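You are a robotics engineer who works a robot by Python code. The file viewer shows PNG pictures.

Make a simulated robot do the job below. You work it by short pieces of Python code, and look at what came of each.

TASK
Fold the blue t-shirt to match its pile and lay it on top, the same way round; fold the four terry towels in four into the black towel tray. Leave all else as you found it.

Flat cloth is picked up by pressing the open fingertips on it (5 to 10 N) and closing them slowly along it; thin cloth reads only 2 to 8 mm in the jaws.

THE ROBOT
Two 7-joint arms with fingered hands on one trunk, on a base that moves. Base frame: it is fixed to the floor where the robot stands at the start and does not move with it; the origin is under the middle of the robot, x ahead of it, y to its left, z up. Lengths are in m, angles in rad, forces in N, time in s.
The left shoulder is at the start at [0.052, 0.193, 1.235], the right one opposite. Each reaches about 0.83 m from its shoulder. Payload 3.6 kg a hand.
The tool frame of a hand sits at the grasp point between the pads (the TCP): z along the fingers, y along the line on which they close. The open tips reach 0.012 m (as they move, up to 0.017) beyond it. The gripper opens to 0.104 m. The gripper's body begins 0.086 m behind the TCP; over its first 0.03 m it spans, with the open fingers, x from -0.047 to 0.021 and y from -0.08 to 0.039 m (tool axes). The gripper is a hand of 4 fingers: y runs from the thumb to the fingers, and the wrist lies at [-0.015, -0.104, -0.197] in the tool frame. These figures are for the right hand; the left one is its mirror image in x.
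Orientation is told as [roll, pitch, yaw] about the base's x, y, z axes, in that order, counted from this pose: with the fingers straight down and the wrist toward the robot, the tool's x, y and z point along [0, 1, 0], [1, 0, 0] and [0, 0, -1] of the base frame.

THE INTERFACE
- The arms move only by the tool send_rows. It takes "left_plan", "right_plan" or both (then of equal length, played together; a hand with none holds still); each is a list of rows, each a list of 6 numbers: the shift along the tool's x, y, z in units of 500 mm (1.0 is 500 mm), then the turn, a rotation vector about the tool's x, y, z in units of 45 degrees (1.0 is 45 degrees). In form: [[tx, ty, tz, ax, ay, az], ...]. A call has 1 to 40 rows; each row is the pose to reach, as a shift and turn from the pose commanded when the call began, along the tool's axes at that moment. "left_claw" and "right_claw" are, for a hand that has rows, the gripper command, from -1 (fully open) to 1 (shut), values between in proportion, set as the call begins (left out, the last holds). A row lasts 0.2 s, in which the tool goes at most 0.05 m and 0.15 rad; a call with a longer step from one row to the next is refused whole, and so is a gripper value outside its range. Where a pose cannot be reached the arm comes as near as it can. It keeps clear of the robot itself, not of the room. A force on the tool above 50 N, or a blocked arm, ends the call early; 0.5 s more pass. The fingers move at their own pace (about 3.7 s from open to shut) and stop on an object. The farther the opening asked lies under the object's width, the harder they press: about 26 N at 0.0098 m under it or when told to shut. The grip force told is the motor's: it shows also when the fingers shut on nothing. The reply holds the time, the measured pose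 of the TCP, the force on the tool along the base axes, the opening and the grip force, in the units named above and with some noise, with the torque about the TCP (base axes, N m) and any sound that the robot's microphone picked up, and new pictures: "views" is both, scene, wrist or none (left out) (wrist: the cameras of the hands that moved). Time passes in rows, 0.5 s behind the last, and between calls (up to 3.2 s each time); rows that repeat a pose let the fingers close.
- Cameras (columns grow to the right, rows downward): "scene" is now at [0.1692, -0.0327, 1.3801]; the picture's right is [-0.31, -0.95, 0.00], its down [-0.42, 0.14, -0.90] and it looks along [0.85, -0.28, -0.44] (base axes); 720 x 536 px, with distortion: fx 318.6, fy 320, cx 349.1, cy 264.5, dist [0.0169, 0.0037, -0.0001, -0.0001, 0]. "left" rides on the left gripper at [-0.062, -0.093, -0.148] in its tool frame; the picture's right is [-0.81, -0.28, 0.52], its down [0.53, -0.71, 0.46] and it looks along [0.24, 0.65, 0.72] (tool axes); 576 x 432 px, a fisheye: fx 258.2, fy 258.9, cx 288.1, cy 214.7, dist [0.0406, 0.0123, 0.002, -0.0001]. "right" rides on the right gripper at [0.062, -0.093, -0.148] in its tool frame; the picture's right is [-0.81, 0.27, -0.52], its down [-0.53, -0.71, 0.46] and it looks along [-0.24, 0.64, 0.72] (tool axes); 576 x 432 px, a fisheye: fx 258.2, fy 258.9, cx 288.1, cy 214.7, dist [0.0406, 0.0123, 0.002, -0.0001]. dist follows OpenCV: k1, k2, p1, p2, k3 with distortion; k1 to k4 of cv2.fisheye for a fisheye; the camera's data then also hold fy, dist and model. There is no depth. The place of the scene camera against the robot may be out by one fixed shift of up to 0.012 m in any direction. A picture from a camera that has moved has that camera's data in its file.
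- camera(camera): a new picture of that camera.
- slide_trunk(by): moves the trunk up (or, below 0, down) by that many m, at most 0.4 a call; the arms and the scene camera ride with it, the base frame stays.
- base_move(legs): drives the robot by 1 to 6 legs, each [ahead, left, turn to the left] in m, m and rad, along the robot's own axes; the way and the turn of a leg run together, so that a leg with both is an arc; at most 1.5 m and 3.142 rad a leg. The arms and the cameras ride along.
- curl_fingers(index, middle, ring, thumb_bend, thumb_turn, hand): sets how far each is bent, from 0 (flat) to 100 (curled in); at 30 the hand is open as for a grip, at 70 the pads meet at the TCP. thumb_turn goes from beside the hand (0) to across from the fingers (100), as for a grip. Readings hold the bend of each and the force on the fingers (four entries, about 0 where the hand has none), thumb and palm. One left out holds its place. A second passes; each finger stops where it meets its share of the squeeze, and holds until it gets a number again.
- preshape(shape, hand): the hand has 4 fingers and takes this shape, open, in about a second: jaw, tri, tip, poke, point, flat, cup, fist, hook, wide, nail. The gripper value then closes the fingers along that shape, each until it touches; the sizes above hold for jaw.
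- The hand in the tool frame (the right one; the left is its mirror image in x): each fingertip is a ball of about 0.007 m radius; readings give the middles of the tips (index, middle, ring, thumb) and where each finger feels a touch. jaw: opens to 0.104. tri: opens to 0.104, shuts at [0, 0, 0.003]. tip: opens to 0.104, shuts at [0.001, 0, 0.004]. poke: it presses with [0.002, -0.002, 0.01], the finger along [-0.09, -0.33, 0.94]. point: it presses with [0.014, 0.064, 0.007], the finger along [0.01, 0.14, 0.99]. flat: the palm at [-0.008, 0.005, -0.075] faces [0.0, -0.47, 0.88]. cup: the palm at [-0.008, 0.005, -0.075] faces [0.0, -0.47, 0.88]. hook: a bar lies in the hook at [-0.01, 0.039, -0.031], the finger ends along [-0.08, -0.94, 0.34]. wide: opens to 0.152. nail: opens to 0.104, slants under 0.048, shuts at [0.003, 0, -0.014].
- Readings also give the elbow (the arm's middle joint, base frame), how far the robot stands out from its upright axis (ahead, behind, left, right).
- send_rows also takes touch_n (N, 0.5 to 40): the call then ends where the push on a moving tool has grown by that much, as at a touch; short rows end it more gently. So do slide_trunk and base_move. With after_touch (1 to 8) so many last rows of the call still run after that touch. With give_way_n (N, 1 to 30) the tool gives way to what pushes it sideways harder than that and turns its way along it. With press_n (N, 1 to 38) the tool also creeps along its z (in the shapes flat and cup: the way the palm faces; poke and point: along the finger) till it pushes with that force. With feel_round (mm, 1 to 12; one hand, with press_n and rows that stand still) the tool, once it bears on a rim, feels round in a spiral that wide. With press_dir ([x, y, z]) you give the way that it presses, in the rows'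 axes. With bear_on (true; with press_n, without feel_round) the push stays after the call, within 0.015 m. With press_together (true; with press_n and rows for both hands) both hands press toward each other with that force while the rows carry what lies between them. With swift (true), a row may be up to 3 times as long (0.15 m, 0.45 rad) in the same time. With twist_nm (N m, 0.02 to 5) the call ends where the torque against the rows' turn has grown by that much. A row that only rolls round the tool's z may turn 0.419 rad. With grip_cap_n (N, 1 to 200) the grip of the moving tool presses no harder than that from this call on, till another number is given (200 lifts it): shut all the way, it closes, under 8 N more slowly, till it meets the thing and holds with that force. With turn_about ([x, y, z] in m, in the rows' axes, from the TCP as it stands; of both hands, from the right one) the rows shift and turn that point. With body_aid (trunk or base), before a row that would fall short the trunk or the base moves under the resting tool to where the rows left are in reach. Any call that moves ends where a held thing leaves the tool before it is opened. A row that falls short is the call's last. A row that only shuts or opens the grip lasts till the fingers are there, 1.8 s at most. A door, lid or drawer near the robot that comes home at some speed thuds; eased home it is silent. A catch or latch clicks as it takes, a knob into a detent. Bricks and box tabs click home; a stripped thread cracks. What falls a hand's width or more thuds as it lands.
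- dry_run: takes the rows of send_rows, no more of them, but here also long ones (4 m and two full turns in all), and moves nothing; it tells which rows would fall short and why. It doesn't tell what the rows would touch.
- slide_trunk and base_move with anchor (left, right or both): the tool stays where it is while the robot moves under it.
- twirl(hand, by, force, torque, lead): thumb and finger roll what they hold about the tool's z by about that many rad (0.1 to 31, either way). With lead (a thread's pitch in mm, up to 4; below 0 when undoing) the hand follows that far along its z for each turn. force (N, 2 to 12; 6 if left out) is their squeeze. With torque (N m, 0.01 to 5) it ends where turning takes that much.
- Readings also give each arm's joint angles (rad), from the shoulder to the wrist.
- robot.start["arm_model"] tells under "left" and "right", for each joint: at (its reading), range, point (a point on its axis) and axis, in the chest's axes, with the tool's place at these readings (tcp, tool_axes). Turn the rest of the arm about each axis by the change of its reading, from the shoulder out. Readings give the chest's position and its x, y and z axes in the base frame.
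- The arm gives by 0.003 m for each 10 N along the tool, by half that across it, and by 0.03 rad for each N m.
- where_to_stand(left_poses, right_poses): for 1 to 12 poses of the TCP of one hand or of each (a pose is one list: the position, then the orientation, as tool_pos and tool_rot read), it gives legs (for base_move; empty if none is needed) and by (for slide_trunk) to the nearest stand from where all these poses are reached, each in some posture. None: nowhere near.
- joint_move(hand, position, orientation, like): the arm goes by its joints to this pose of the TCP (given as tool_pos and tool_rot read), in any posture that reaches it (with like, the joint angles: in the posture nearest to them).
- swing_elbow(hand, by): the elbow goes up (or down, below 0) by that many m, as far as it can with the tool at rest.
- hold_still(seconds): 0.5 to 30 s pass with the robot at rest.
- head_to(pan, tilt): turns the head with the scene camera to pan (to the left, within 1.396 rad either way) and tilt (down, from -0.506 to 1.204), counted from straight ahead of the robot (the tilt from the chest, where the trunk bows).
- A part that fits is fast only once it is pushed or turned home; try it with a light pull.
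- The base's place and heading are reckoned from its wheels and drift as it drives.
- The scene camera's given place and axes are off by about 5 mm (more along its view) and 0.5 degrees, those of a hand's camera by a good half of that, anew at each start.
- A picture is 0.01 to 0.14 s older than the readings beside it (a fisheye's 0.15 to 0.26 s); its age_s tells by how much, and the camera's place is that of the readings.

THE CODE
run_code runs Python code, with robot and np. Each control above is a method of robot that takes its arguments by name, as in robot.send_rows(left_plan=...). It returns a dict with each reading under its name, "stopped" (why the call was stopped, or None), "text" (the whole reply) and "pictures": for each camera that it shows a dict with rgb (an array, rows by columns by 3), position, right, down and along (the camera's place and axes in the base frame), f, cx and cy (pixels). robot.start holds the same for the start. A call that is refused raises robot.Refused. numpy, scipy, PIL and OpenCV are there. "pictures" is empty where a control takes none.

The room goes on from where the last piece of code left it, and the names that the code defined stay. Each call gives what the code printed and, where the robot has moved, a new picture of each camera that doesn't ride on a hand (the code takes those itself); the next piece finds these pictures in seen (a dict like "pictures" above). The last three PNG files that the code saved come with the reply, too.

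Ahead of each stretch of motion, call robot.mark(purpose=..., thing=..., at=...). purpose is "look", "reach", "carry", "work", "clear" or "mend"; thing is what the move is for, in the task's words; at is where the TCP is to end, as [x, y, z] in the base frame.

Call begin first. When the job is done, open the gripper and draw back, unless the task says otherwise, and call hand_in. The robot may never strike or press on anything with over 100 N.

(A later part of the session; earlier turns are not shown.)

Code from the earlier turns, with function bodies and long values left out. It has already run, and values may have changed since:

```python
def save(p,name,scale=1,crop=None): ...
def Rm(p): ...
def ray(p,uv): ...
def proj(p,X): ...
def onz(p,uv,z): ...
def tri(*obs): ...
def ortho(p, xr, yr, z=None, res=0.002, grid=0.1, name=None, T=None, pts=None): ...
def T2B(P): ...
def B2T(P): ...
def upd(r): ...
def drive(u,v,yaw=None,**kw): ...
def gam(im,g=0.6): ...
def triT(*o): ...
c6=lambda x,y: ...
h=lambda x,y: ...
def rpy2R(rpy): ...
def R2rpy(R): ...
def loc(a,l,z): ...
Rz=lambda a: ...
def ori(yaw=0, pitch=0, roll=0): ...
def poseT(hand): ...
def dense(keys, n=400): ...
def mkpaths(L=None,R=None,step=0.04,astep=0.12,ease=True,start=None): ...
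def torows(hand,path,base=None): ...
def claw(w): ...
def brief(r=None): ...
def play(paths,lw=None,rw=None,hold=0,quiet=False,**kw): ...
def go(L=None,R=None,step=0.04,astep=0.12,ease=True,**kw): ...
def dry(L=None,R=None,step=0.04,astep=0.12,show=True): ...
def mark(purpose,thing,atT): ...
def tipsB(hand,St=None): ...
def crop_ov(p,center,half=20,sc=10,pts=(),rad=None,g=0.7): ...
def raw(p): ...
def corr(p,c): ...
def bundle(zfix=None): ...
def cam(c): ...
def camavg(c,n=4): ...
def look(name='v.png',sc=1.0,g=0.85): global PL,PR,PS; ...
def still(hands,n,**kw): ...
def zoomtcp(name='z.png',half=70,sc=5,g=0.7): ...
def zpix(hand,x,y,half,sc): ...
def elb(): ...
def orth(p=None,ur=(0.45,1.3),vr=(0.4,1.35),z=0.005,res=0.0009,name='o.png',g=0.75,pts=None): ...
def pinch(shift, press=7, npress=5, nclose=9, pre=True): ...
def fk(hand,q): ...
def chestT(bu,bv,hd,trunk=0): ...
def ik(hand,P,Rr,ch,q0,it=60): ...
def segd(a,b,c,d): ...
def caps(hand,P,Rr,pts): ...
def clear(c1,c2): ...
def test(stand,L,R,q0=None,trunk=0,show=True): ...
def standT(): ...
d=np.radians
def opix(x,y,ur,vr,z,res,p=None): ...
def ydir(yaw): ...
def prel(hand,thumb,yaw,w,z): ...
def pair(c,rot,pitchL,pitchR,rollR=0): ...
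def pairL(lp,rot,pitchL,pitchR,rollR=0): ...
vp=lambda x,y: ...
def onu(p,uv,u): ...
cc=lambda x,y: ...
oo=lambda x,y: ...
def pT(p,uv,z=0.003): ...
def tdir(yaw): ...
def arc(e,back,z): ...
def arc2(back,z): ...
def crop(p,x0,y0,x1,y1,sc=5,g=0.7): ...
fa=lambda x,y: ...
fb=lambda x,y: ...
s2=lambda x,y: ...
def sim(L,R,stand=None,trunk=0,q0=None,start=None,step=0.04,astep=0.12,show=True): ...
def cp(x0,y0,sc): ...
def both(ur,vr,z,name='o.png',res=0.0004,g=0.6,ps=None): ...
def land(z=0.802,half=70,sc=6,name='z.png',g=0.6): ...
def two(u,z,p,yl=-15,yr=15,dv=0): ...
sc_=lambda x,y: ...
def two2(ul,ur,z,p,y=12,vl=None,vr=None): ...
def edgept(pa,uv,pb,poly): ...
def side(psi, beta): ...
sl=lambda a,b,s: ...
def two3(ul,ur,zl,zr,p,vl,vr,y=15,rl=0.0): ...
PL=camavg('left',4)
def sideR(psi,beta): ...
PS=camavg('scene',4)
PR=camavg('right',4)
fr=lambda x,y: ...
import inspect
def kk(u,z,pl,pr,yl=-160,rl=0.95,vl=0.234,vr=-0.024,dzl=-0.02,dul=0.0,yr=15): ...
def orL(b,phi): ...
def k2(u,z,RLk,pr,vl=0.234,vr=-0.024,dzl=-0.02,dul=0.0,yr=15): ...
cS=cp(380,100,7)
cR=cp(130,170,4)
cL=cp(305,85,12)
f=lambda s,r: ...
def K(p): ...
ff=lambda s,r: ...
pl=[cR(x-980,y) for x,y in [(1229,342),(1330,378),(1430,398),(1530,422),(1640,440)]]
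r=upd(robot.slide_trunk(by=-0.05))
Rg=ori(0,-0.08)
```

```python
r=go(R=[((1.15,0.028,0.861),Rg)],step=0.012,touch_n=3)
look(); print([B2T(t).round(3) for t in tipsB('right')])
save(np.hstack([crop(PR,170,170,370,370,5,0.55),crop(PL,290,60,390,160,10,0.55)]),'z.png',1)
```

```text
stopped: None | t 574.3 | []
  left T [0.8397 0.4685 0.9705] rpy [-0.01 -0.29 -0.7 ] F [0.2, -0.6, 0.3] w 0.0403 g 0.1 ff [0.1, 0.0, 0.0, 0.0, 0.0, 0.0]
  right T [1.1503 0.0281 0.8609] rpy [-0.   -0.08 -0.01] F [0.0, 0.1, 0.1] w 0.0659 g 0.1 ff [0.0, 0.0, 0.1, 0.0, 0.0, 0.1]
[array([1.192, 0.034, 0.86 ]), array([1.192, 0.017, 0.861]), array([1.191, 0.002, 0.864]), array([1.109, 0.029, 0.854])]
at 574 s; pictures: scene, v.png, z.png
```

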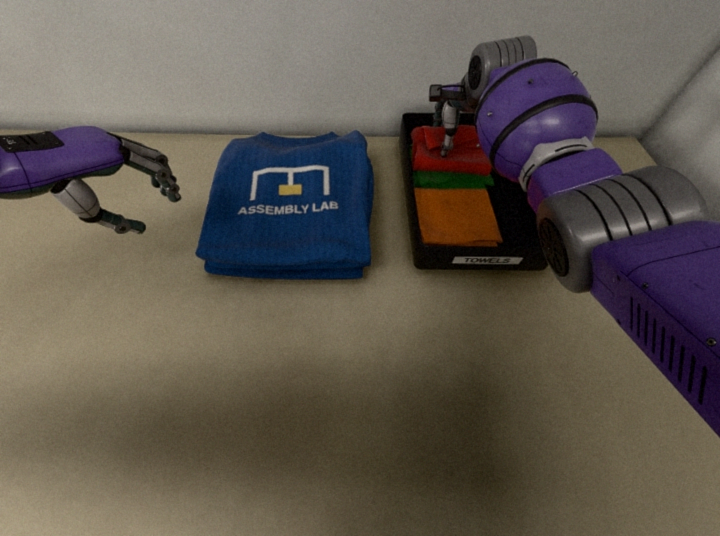

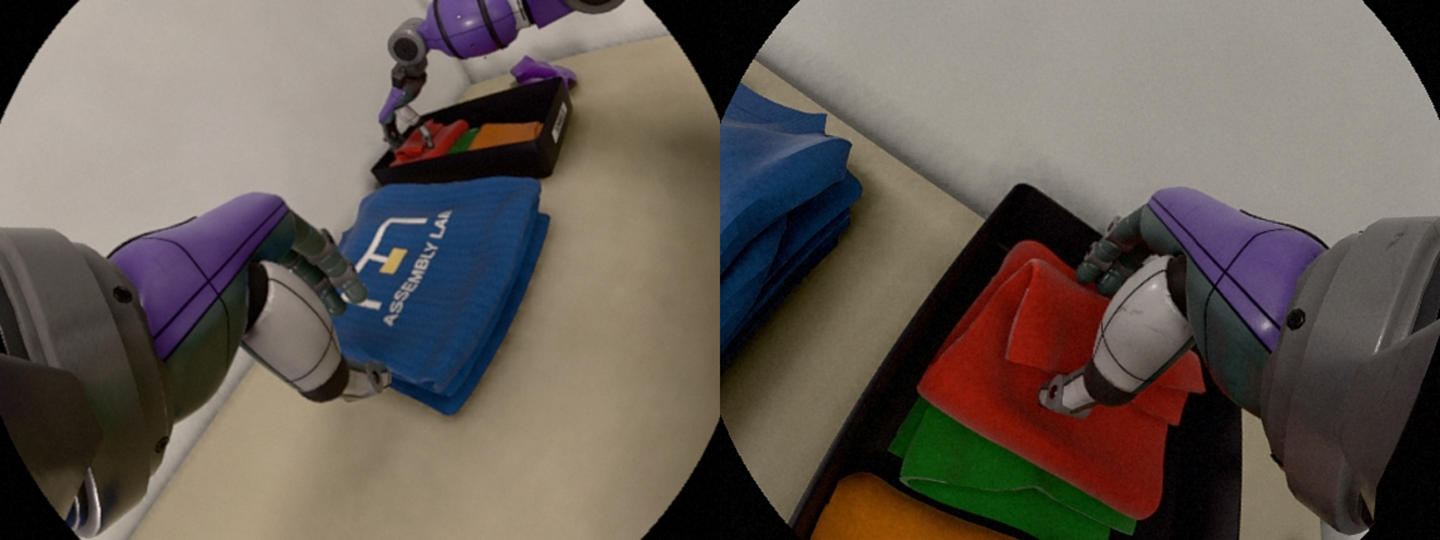

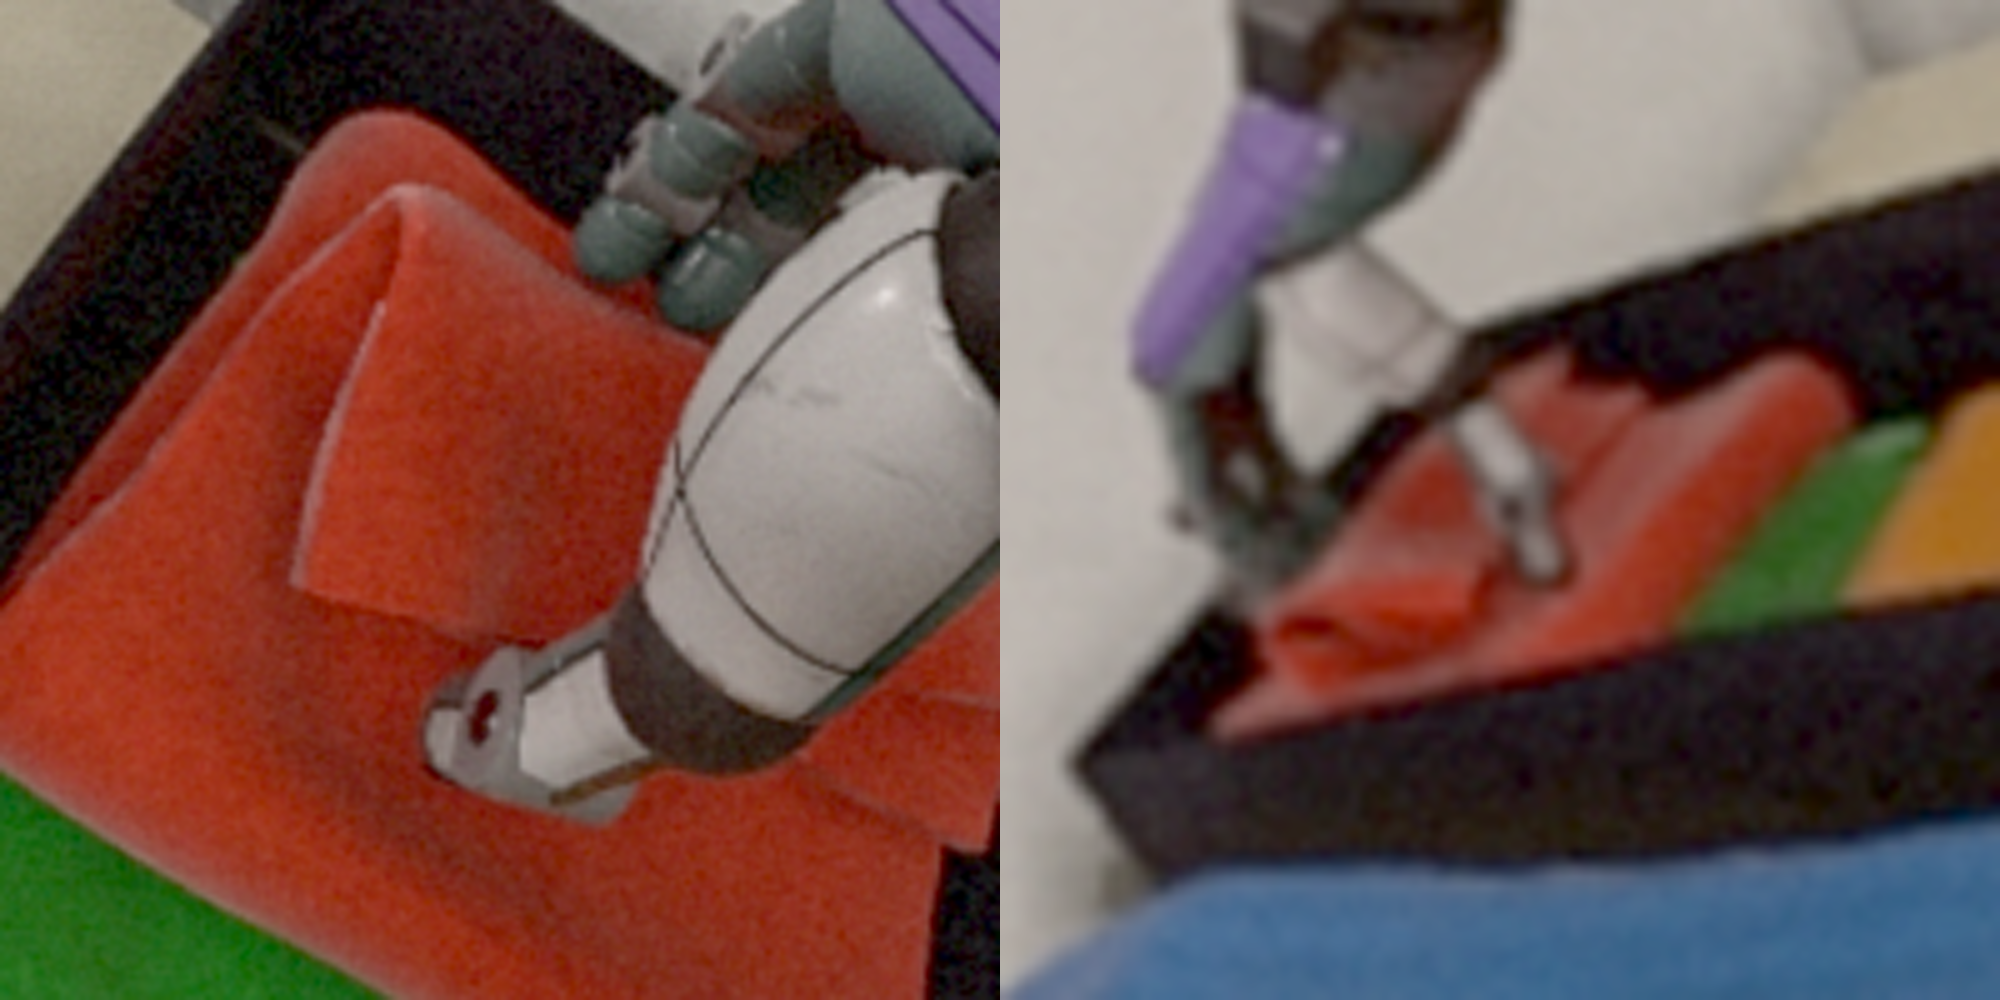

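```python
r=go(R=[((1.153,0.028,0.858),ori(0,-0.09)),((1.166,0.028,0.859),ori(0,-0.16))],step=0.003,astep=0.02,rw=0.034,hold=1)
look(); print([B2T(t).round(3) for t in tipsB('right')])
save(np.hstack([crop(PR,170,170,370,370,5,0.55),crop(PL,290,60,390,160,10,0.55)]),'z.png',1)
```

```text
stopped: None | t 576.4 | []
  left T [0.8396 0.4686 0.9704] rpy [-0.01 -0.29 -0.7 ] F [0.3, -0.3, 0.3] w 0.0403 g 0.1 ff [0.1, 0.1, 0.0, 0.1, 0.1, 0.0]
  right T [1.166  0.0282 0.8584] rpy [ 0.01 -0.16  0.  ] F [-0.1, -0.1, 0.3] w 0.0194 g 1.2 ff [0.0, 0.0, 0.0, 0.1, 0.0, 0.1]
[array([1.182, 0.033, 0.857]), array([1.184, 0.018, 0.857]), array([1.178, 0.001, 0.86 ]), array([1.151, 0.028, 0.855])]
at 576 s; pictures: scene, v.png, z.png
```

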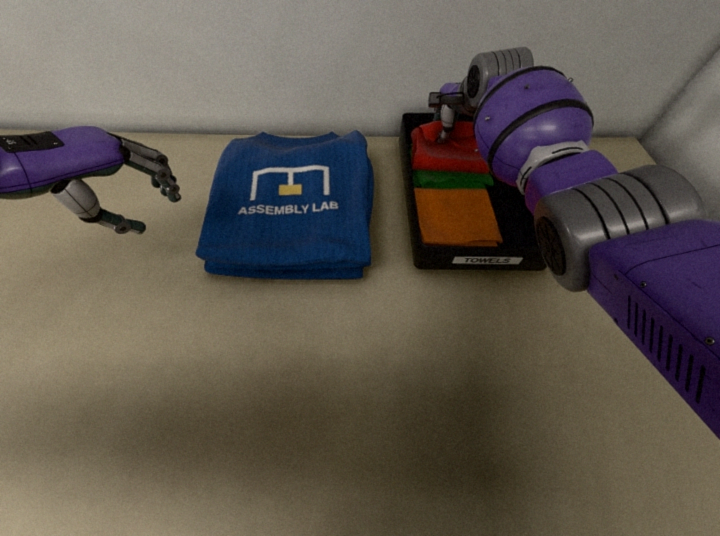

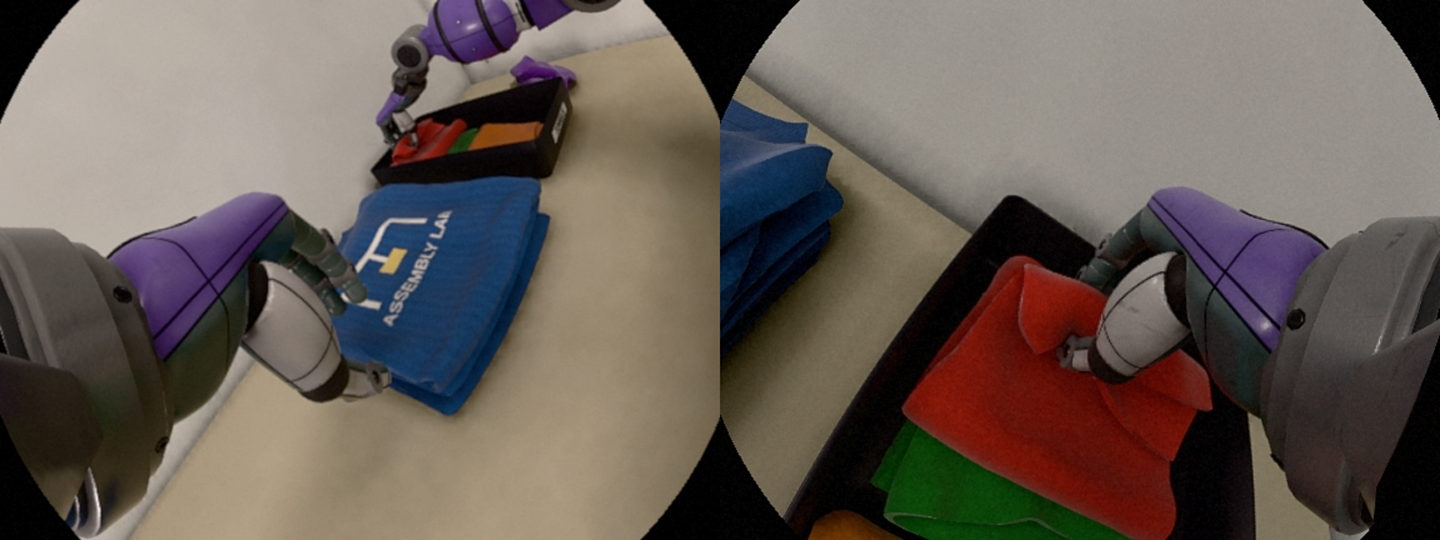

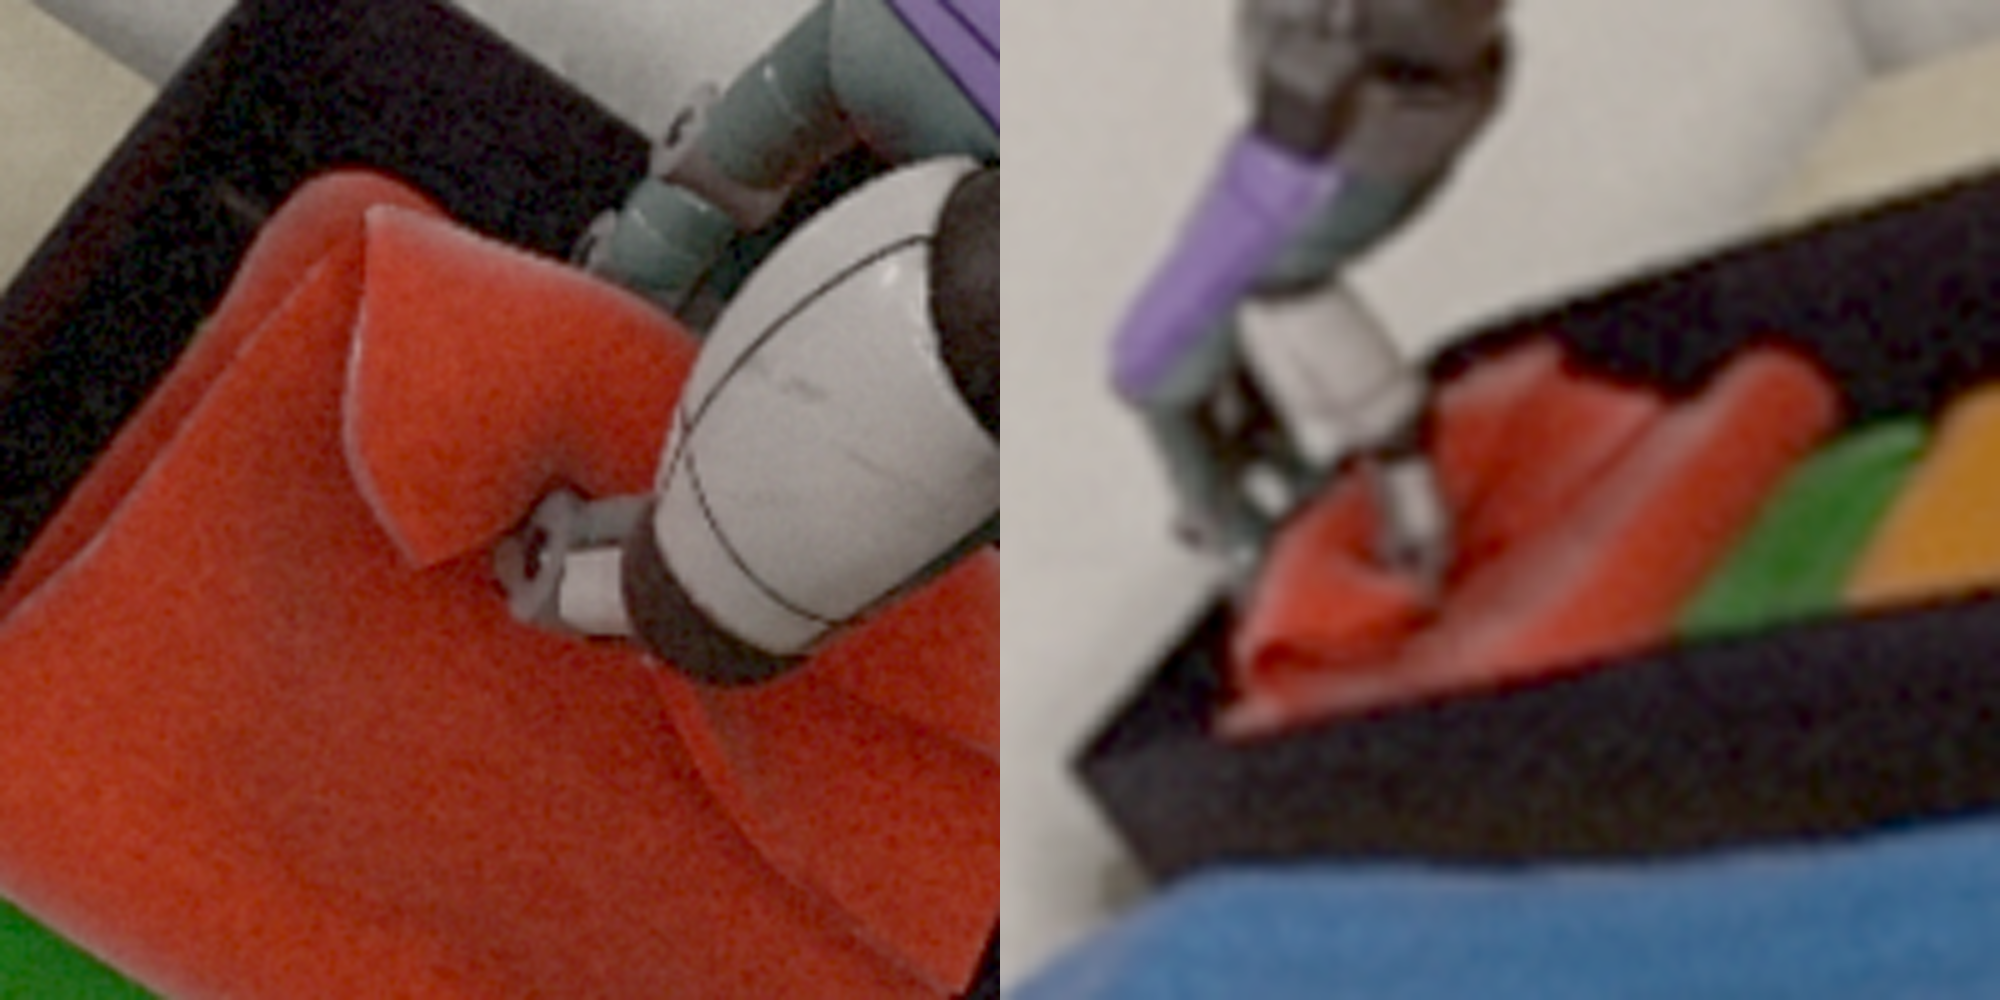

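```python
r=go(R=[((1.168,0.028,0.862),ori(0,-0.18))],step=0.002,astep=0.02,rw=0.0,hold=3)
r=go(R=[((1.158,0.026,0.895),ori(0,-0.12)),((1.12,0.023,0.925),ori(0,0.05)),((1.085,0.02,0.935),ori(0,0.2))],step=0.013,astep=0.08)
look()
save(np.hstack([crop(PR,130,170,380,420,4,0.55),crop(PL,290,40,415,165,8,0.55)]),'z.png',1)
```

```text
stopped: None | t 578.3 | []
  left T [0.8396 0.4685 0.9704] rpy [-0.01 -0.29 -0.7 ] F [0.3, -0.2, 0.4] w 0.0403 g 0.0 ff [0.1, 0.1, 0.1, 0.1, 0.1, 0.1]
  right T [1.1679 0.0279 0.8614] rpy [-0.   -0.18  0.  ] F [0.1, -0.4, 0.1] w 0.0076 g 26.1 ff [0.0, 0.1, 0.0, 0.1, 0.1, 0.0]
stopped: None | t 581.2 | []
  left T [0.8396 0.4685 0.9704] rpy [-0.01 -0.29 -0.7 ] F [0.4, -0.3, 0.2] w 0.0403 g 0.0 ff [0.0, 0.0, 0.0, 0.0, 0.1, 0.1]
  right T [1.0853 0.0198 0.936 ] rpy [-0.   0.2 -0. ] F [0.3, 0.1, -0.6] w 0.0043 g 25.8 ff [0.1, 0.0, 0.0, 0.0, 0.1, 0.0]
at 582 s; pictures: scene, v.png, z.png
```

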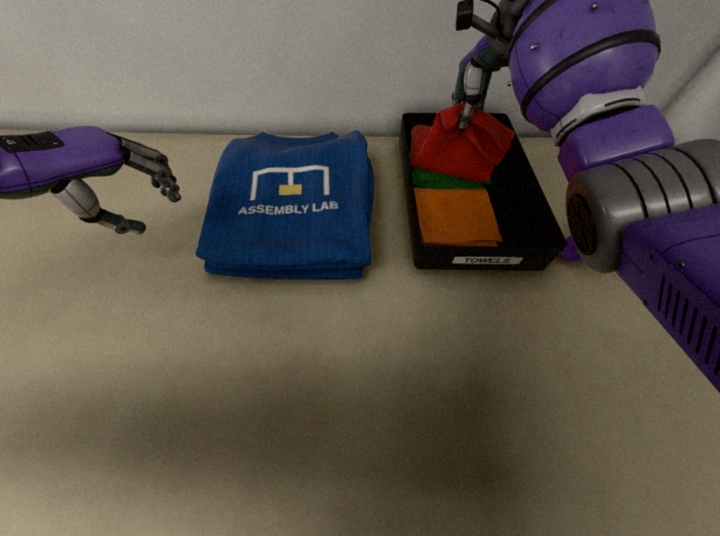

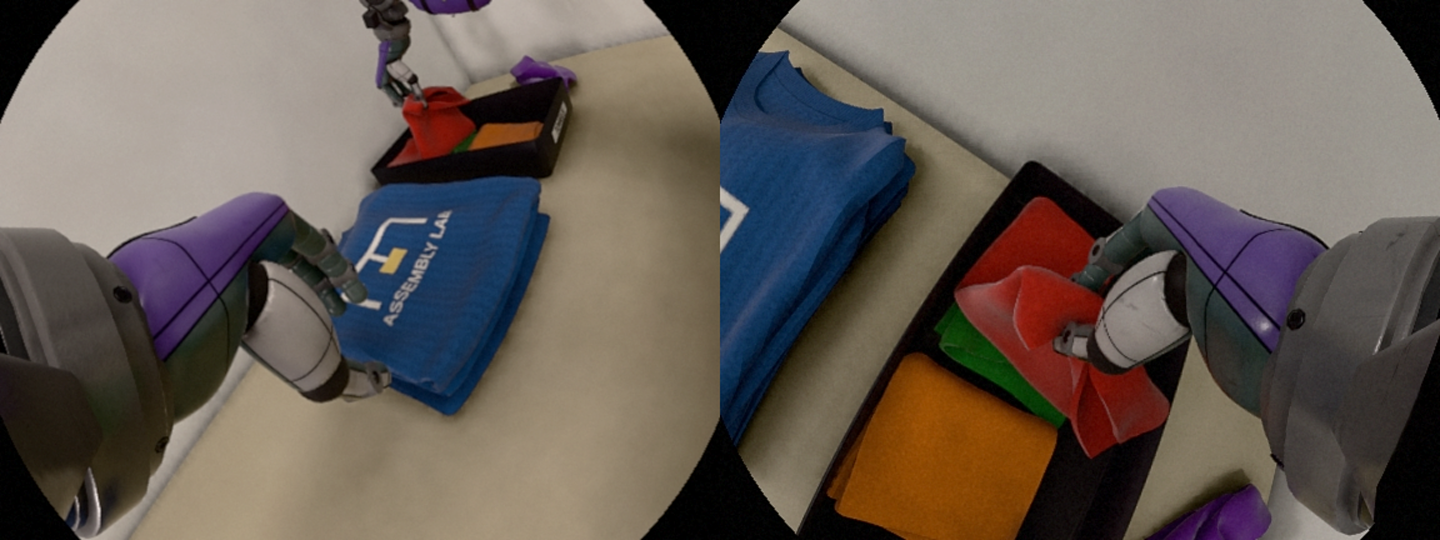

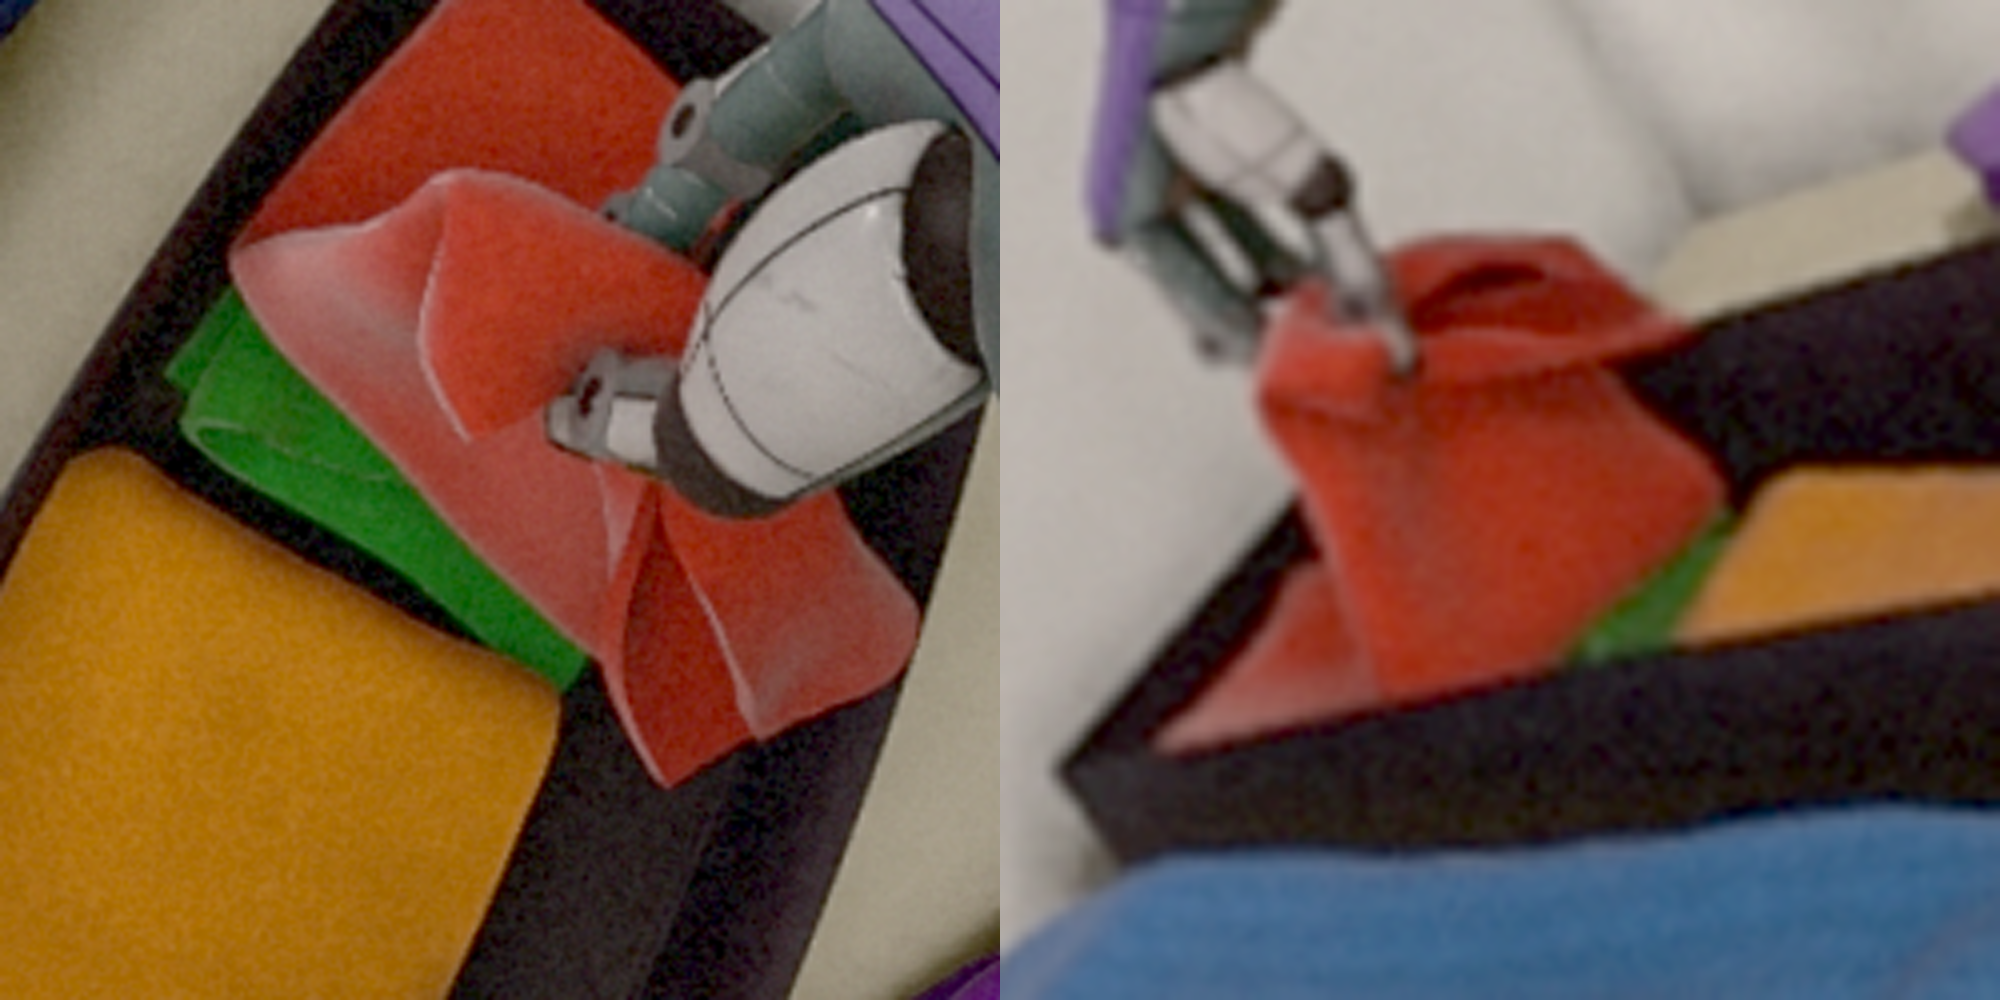

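```python
Ka=[((1.052,0.028,0.926),ori(0,0.15)),((1.024,0.03,0.91),ori(0,0.05))]
mark('mend','red towel',(1.135,0.028,0.875))
r=go(R=Ka,step=0.013,astep=0.08)
look()
save(np.hstack([crop(PR,130,120,380,370,4,0.55),crop(PL,290,40,415,165,8,0.55)]),'a.png',1)
Kb=[((1.06,0.03,0.917),ori(0,0.2)),((1.10,0.029,0.905),ori(0,0.15)),((1.132,0.028,0.876),ori(0,0.0))]
t=dry(R=Kb)
if 'every row' in t:
    r=go(R=Kb,step=0.013,astep=0.08)
    look()
    save(np.hstack([crop(PR,130,170,380,420,4,0.55),crop(PS,400,100,525,225,8,0.55)]),'z.png',1)
```

```text
stopped: None | t 583.5 | []
  left T [0.8396 0.4684 0.9704] rpy [-0.01 -0.29 -0.7 ] F [0.3, -0.4, 0.2] w 0.0403 g 0.0 ff [0.1, 0.0, 0.0, 0.0, 0.1, 0.1]
  right T [1.0233 0.0297 0.9091] rpy [ 0.    0.05 -0.  ] F [0.1, 0.1, -0.1] w 0.0043 g 26.0 ff [0.0, 0.0, 0.0, 0.0, 0.0, 0.1]
5 rows: every row is in reach
stopped: None | t 586.5 | []
  left T [0.8396 0.4685 0.9704] rpy [-0.01 -0.29 -0.7 ] F [0.2, -0.4, 0.3] w 0.0403 g 0.1 ff [0.1, 0.1, 0.0, 0.0, 0.0, 0.1]
  right T [1.1323 0.0293 0.8764] rpy [ 0.   -0.    0.01] F [0.1, -0.1, 0.0] w 0.0036 g 26.0 ff [0.1, 0.0, 0.1, 0.0, 0.1, 0.0]
at 587 s; pictures: scene, a.png, v.png, z.png
```

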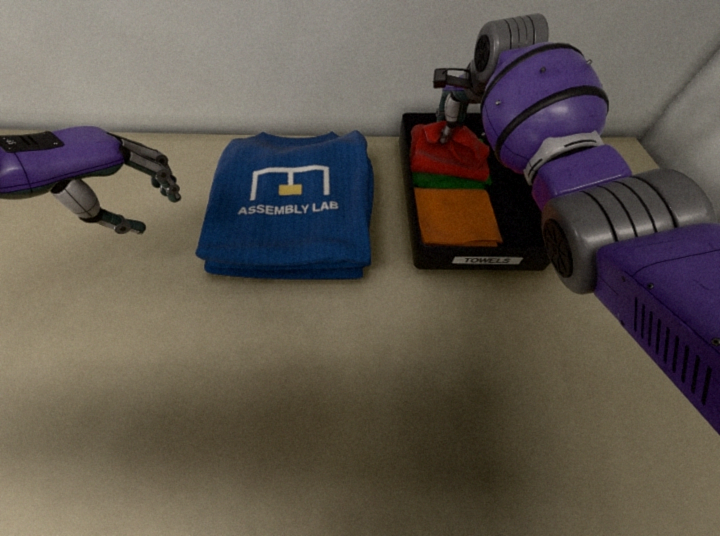

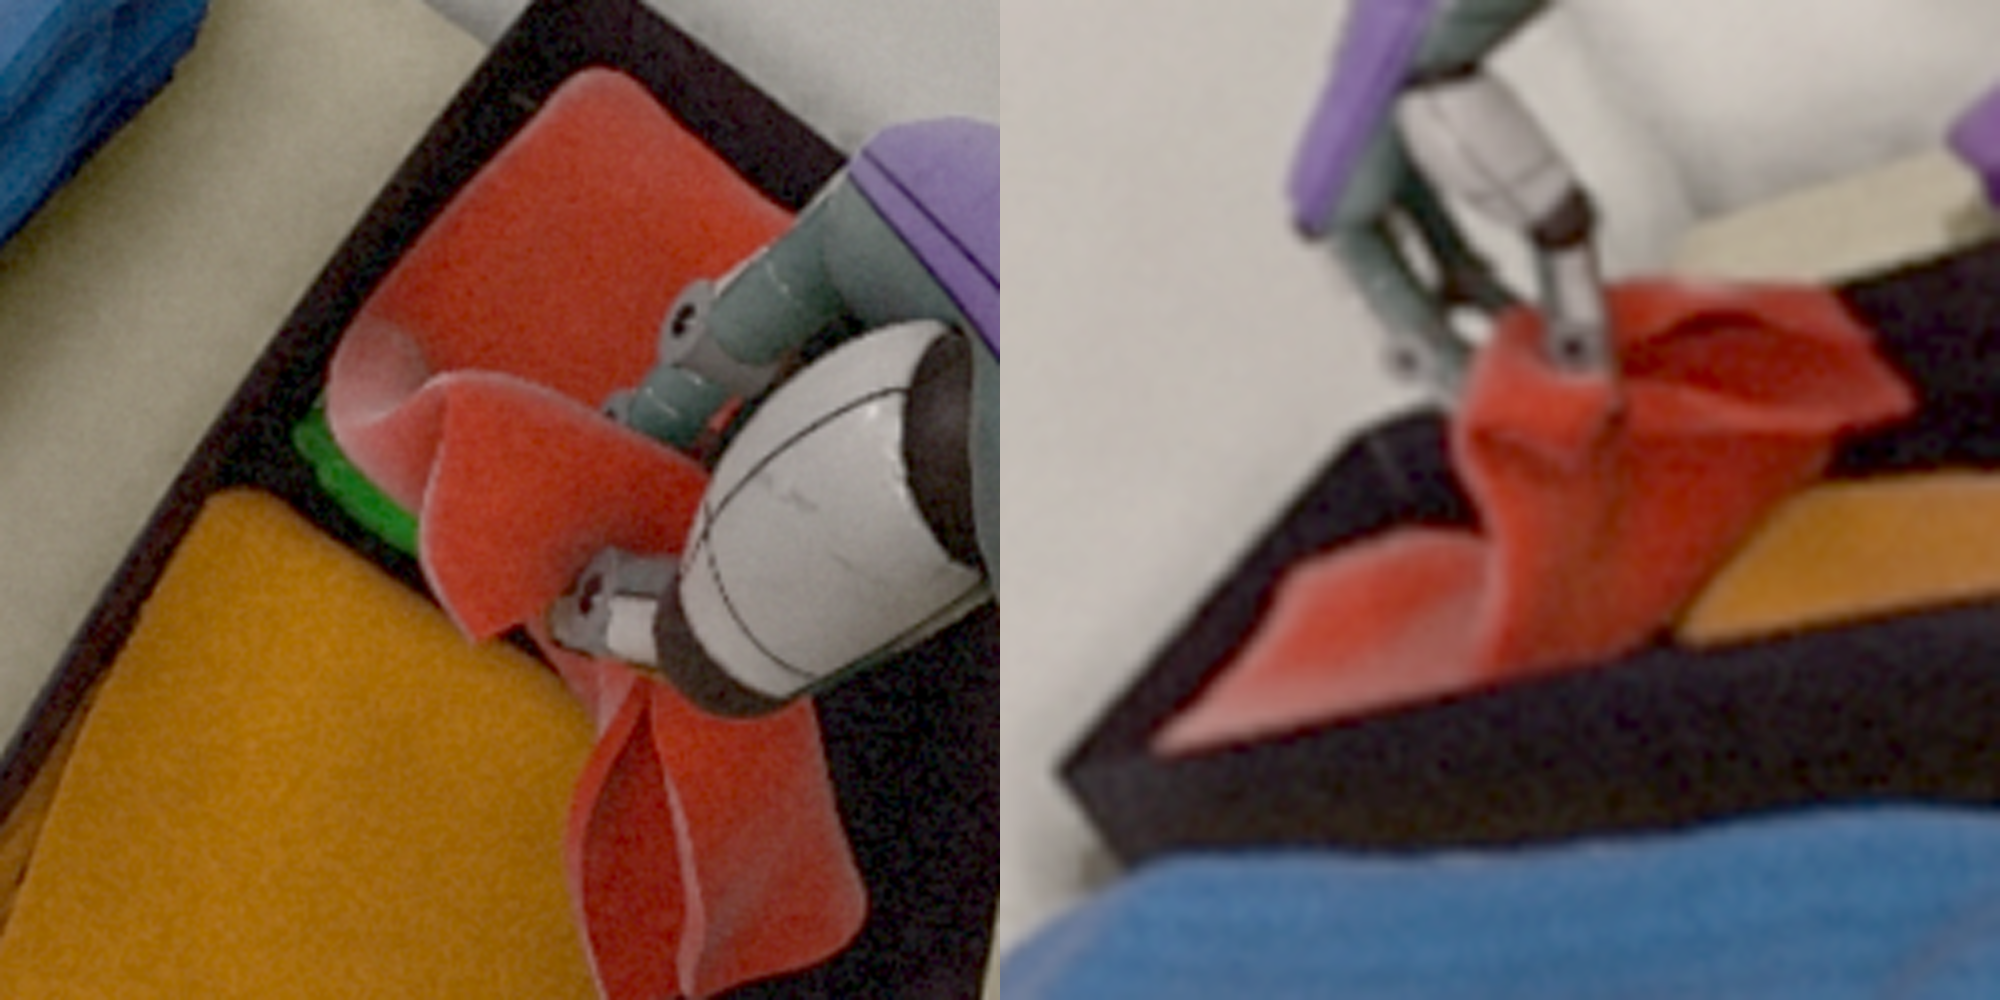

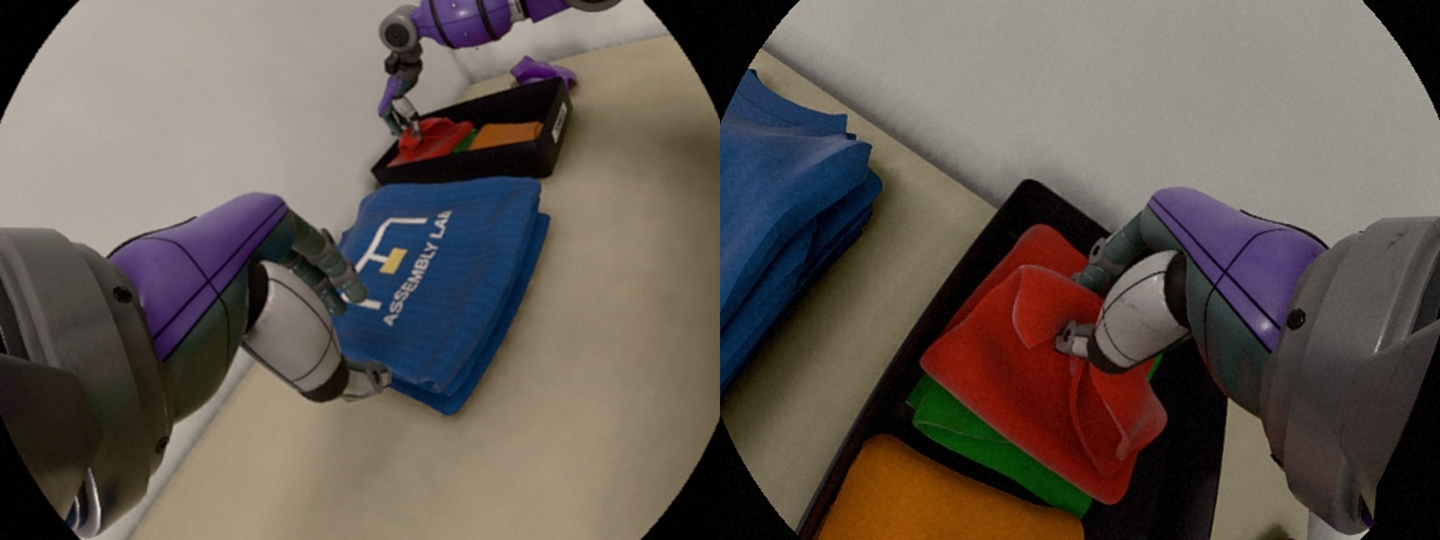

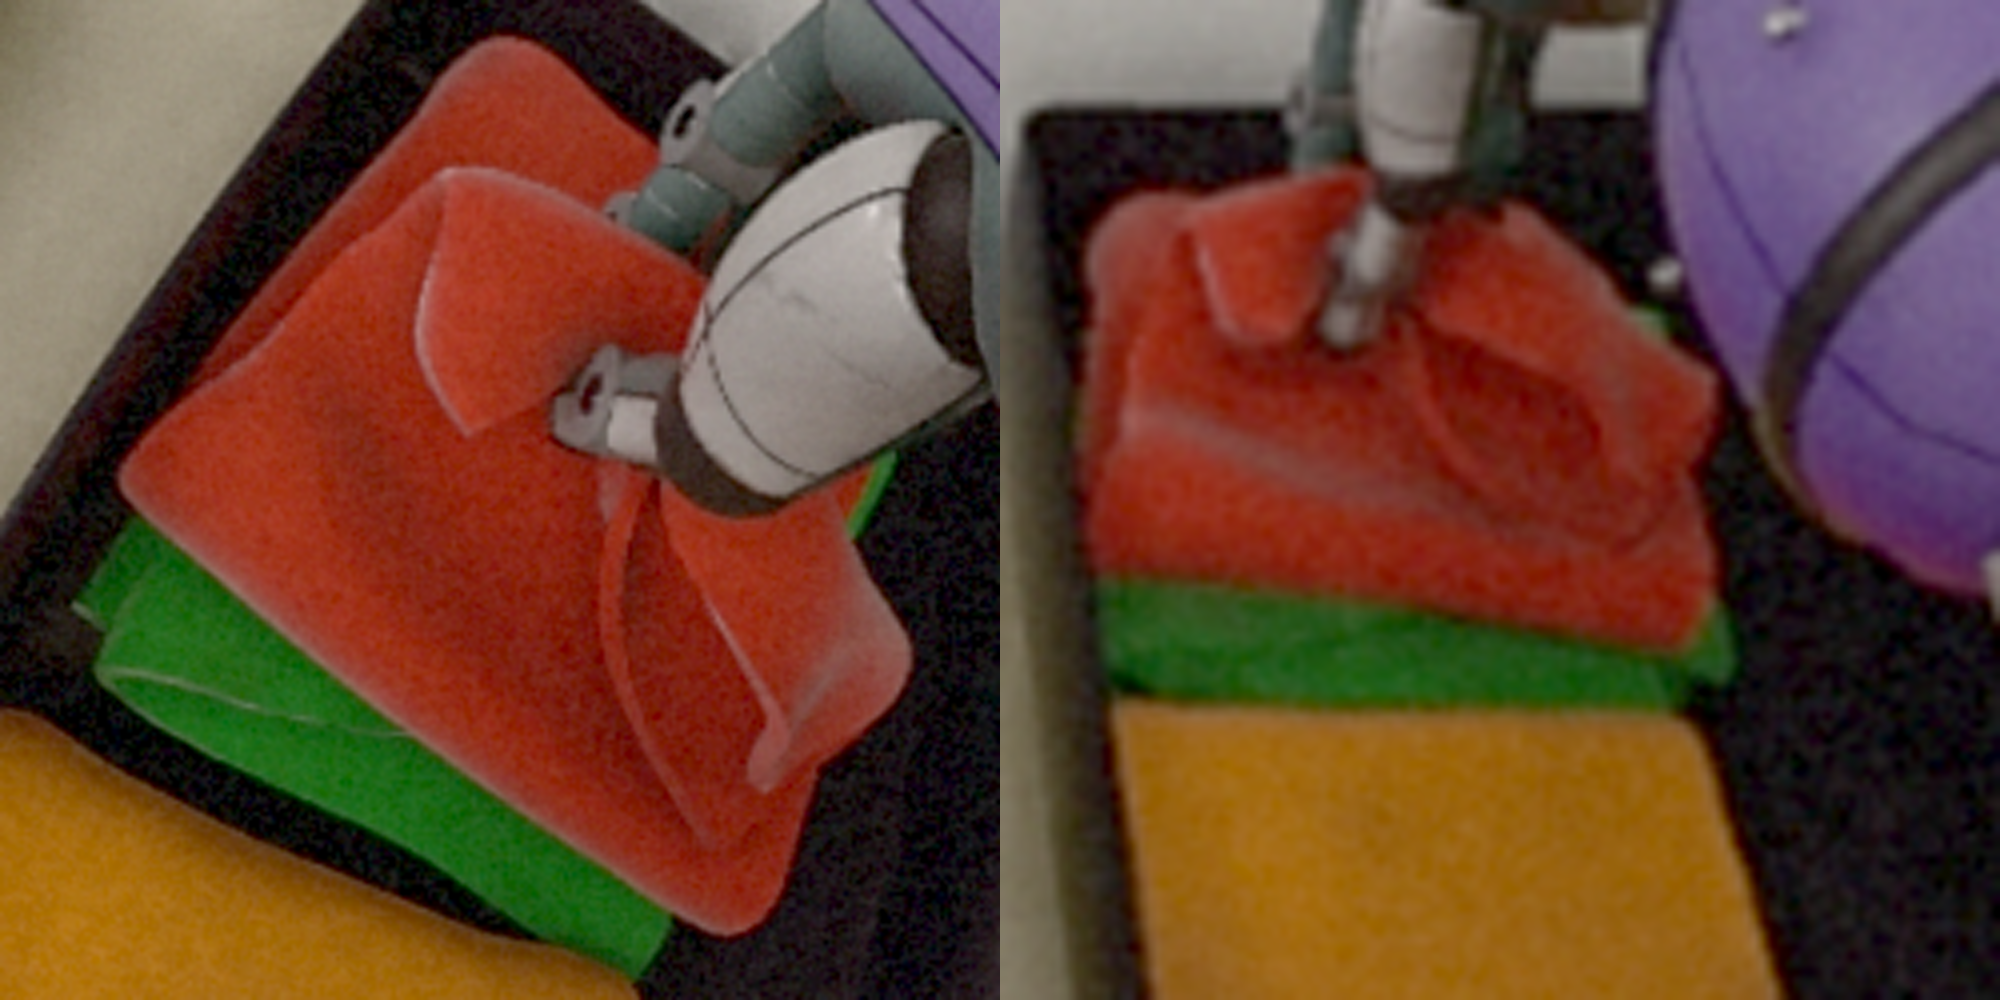

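```python
Ka=[((1.10,0.028,0.908),ori(0,0.0)),((1.05,0.028,0.925),ori(0,-0.1)),((0.995,0.028,0.915),ori(0,-0.3)),((0.962,0.028,0.903),ori(0,-0.42))]
t=dry(R=Ka)
if 'every row' in t:
    mark('mend','red towel',(0.962,0.028,0.903))
    r=go(R=Ka,step=0.016,astep=0.08)
    look()
    save(np.hstack([crop(PR,130,120,380,370,4,0.55),crop(PS,400,100,550,250,7,0.55)[:1000]]),'z.png',1)
```

```text
7 rows: every row is in reach
stopped: None | t 589.5 | []
  left T [0.8396 0.4685 0.9704] rpy [-0.01 -0.29 -0.7 ] F [0.5, -0.4, 0.0] w 0.0403 g 0.0 ff [0.0, 0.0, 0.0, 0.0, 0.0, 0.0]
  right T [0.9622 0.0278 0.9039] rpy [ 0.   -0.42 -0.01] F [0.4, -0.2, -0.3] w 0.0011 g 25.8 ff [0.0, 0.0, 0.0, 0.1, 0.0, 0.0]
at 590 s; pictures: scene, v.png
```

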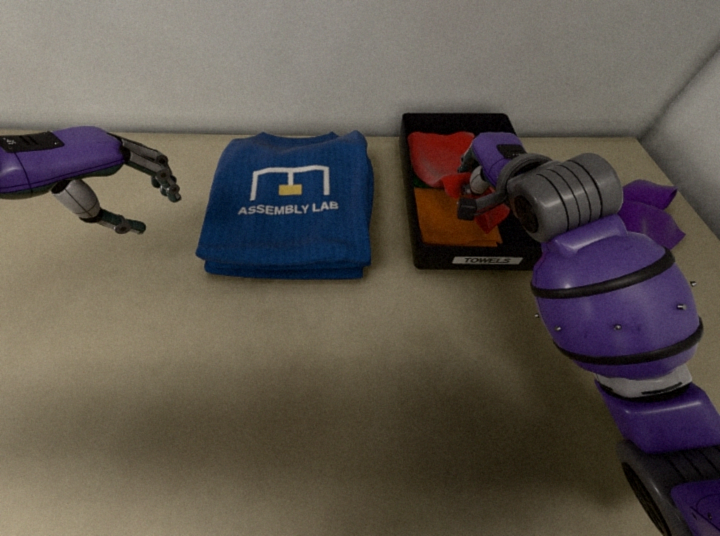

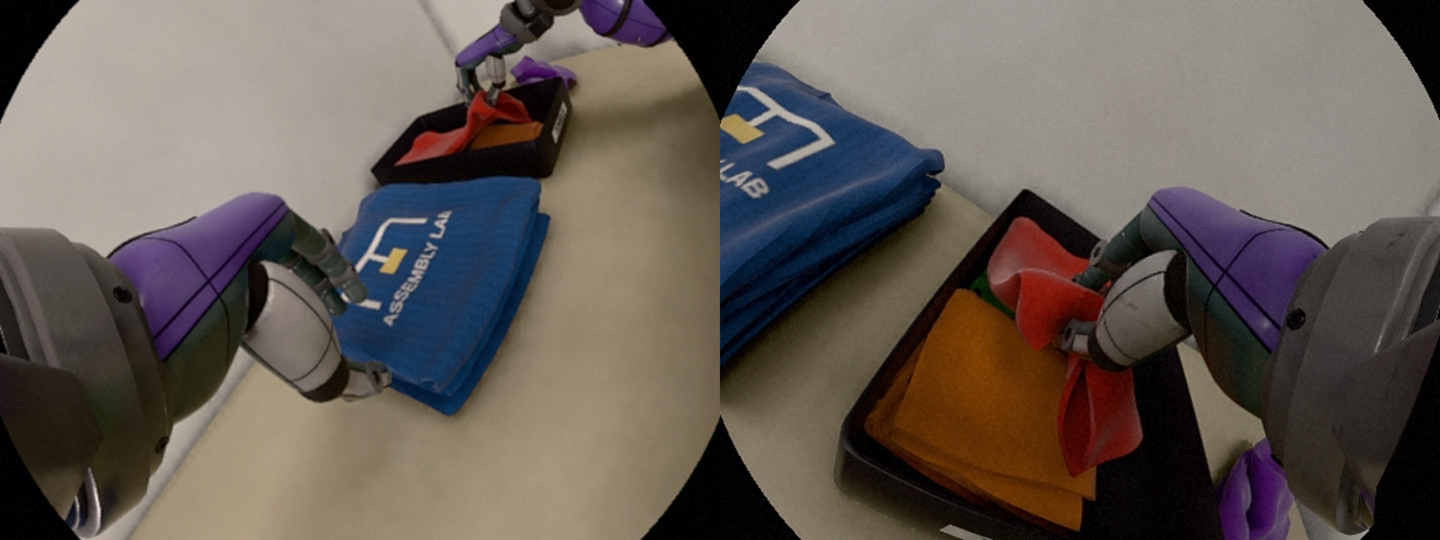

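```python
save(np.hstack([crop(PR,190,140,350,300,6,0.55),crop(PS,390,100,510,220,8,0.55)]),'z.png',1)
save(crop(PL,290,50,450,160,9,0.55),'a.png',1)
```

```text
at 590 s; pictures: z.png, a.png
```

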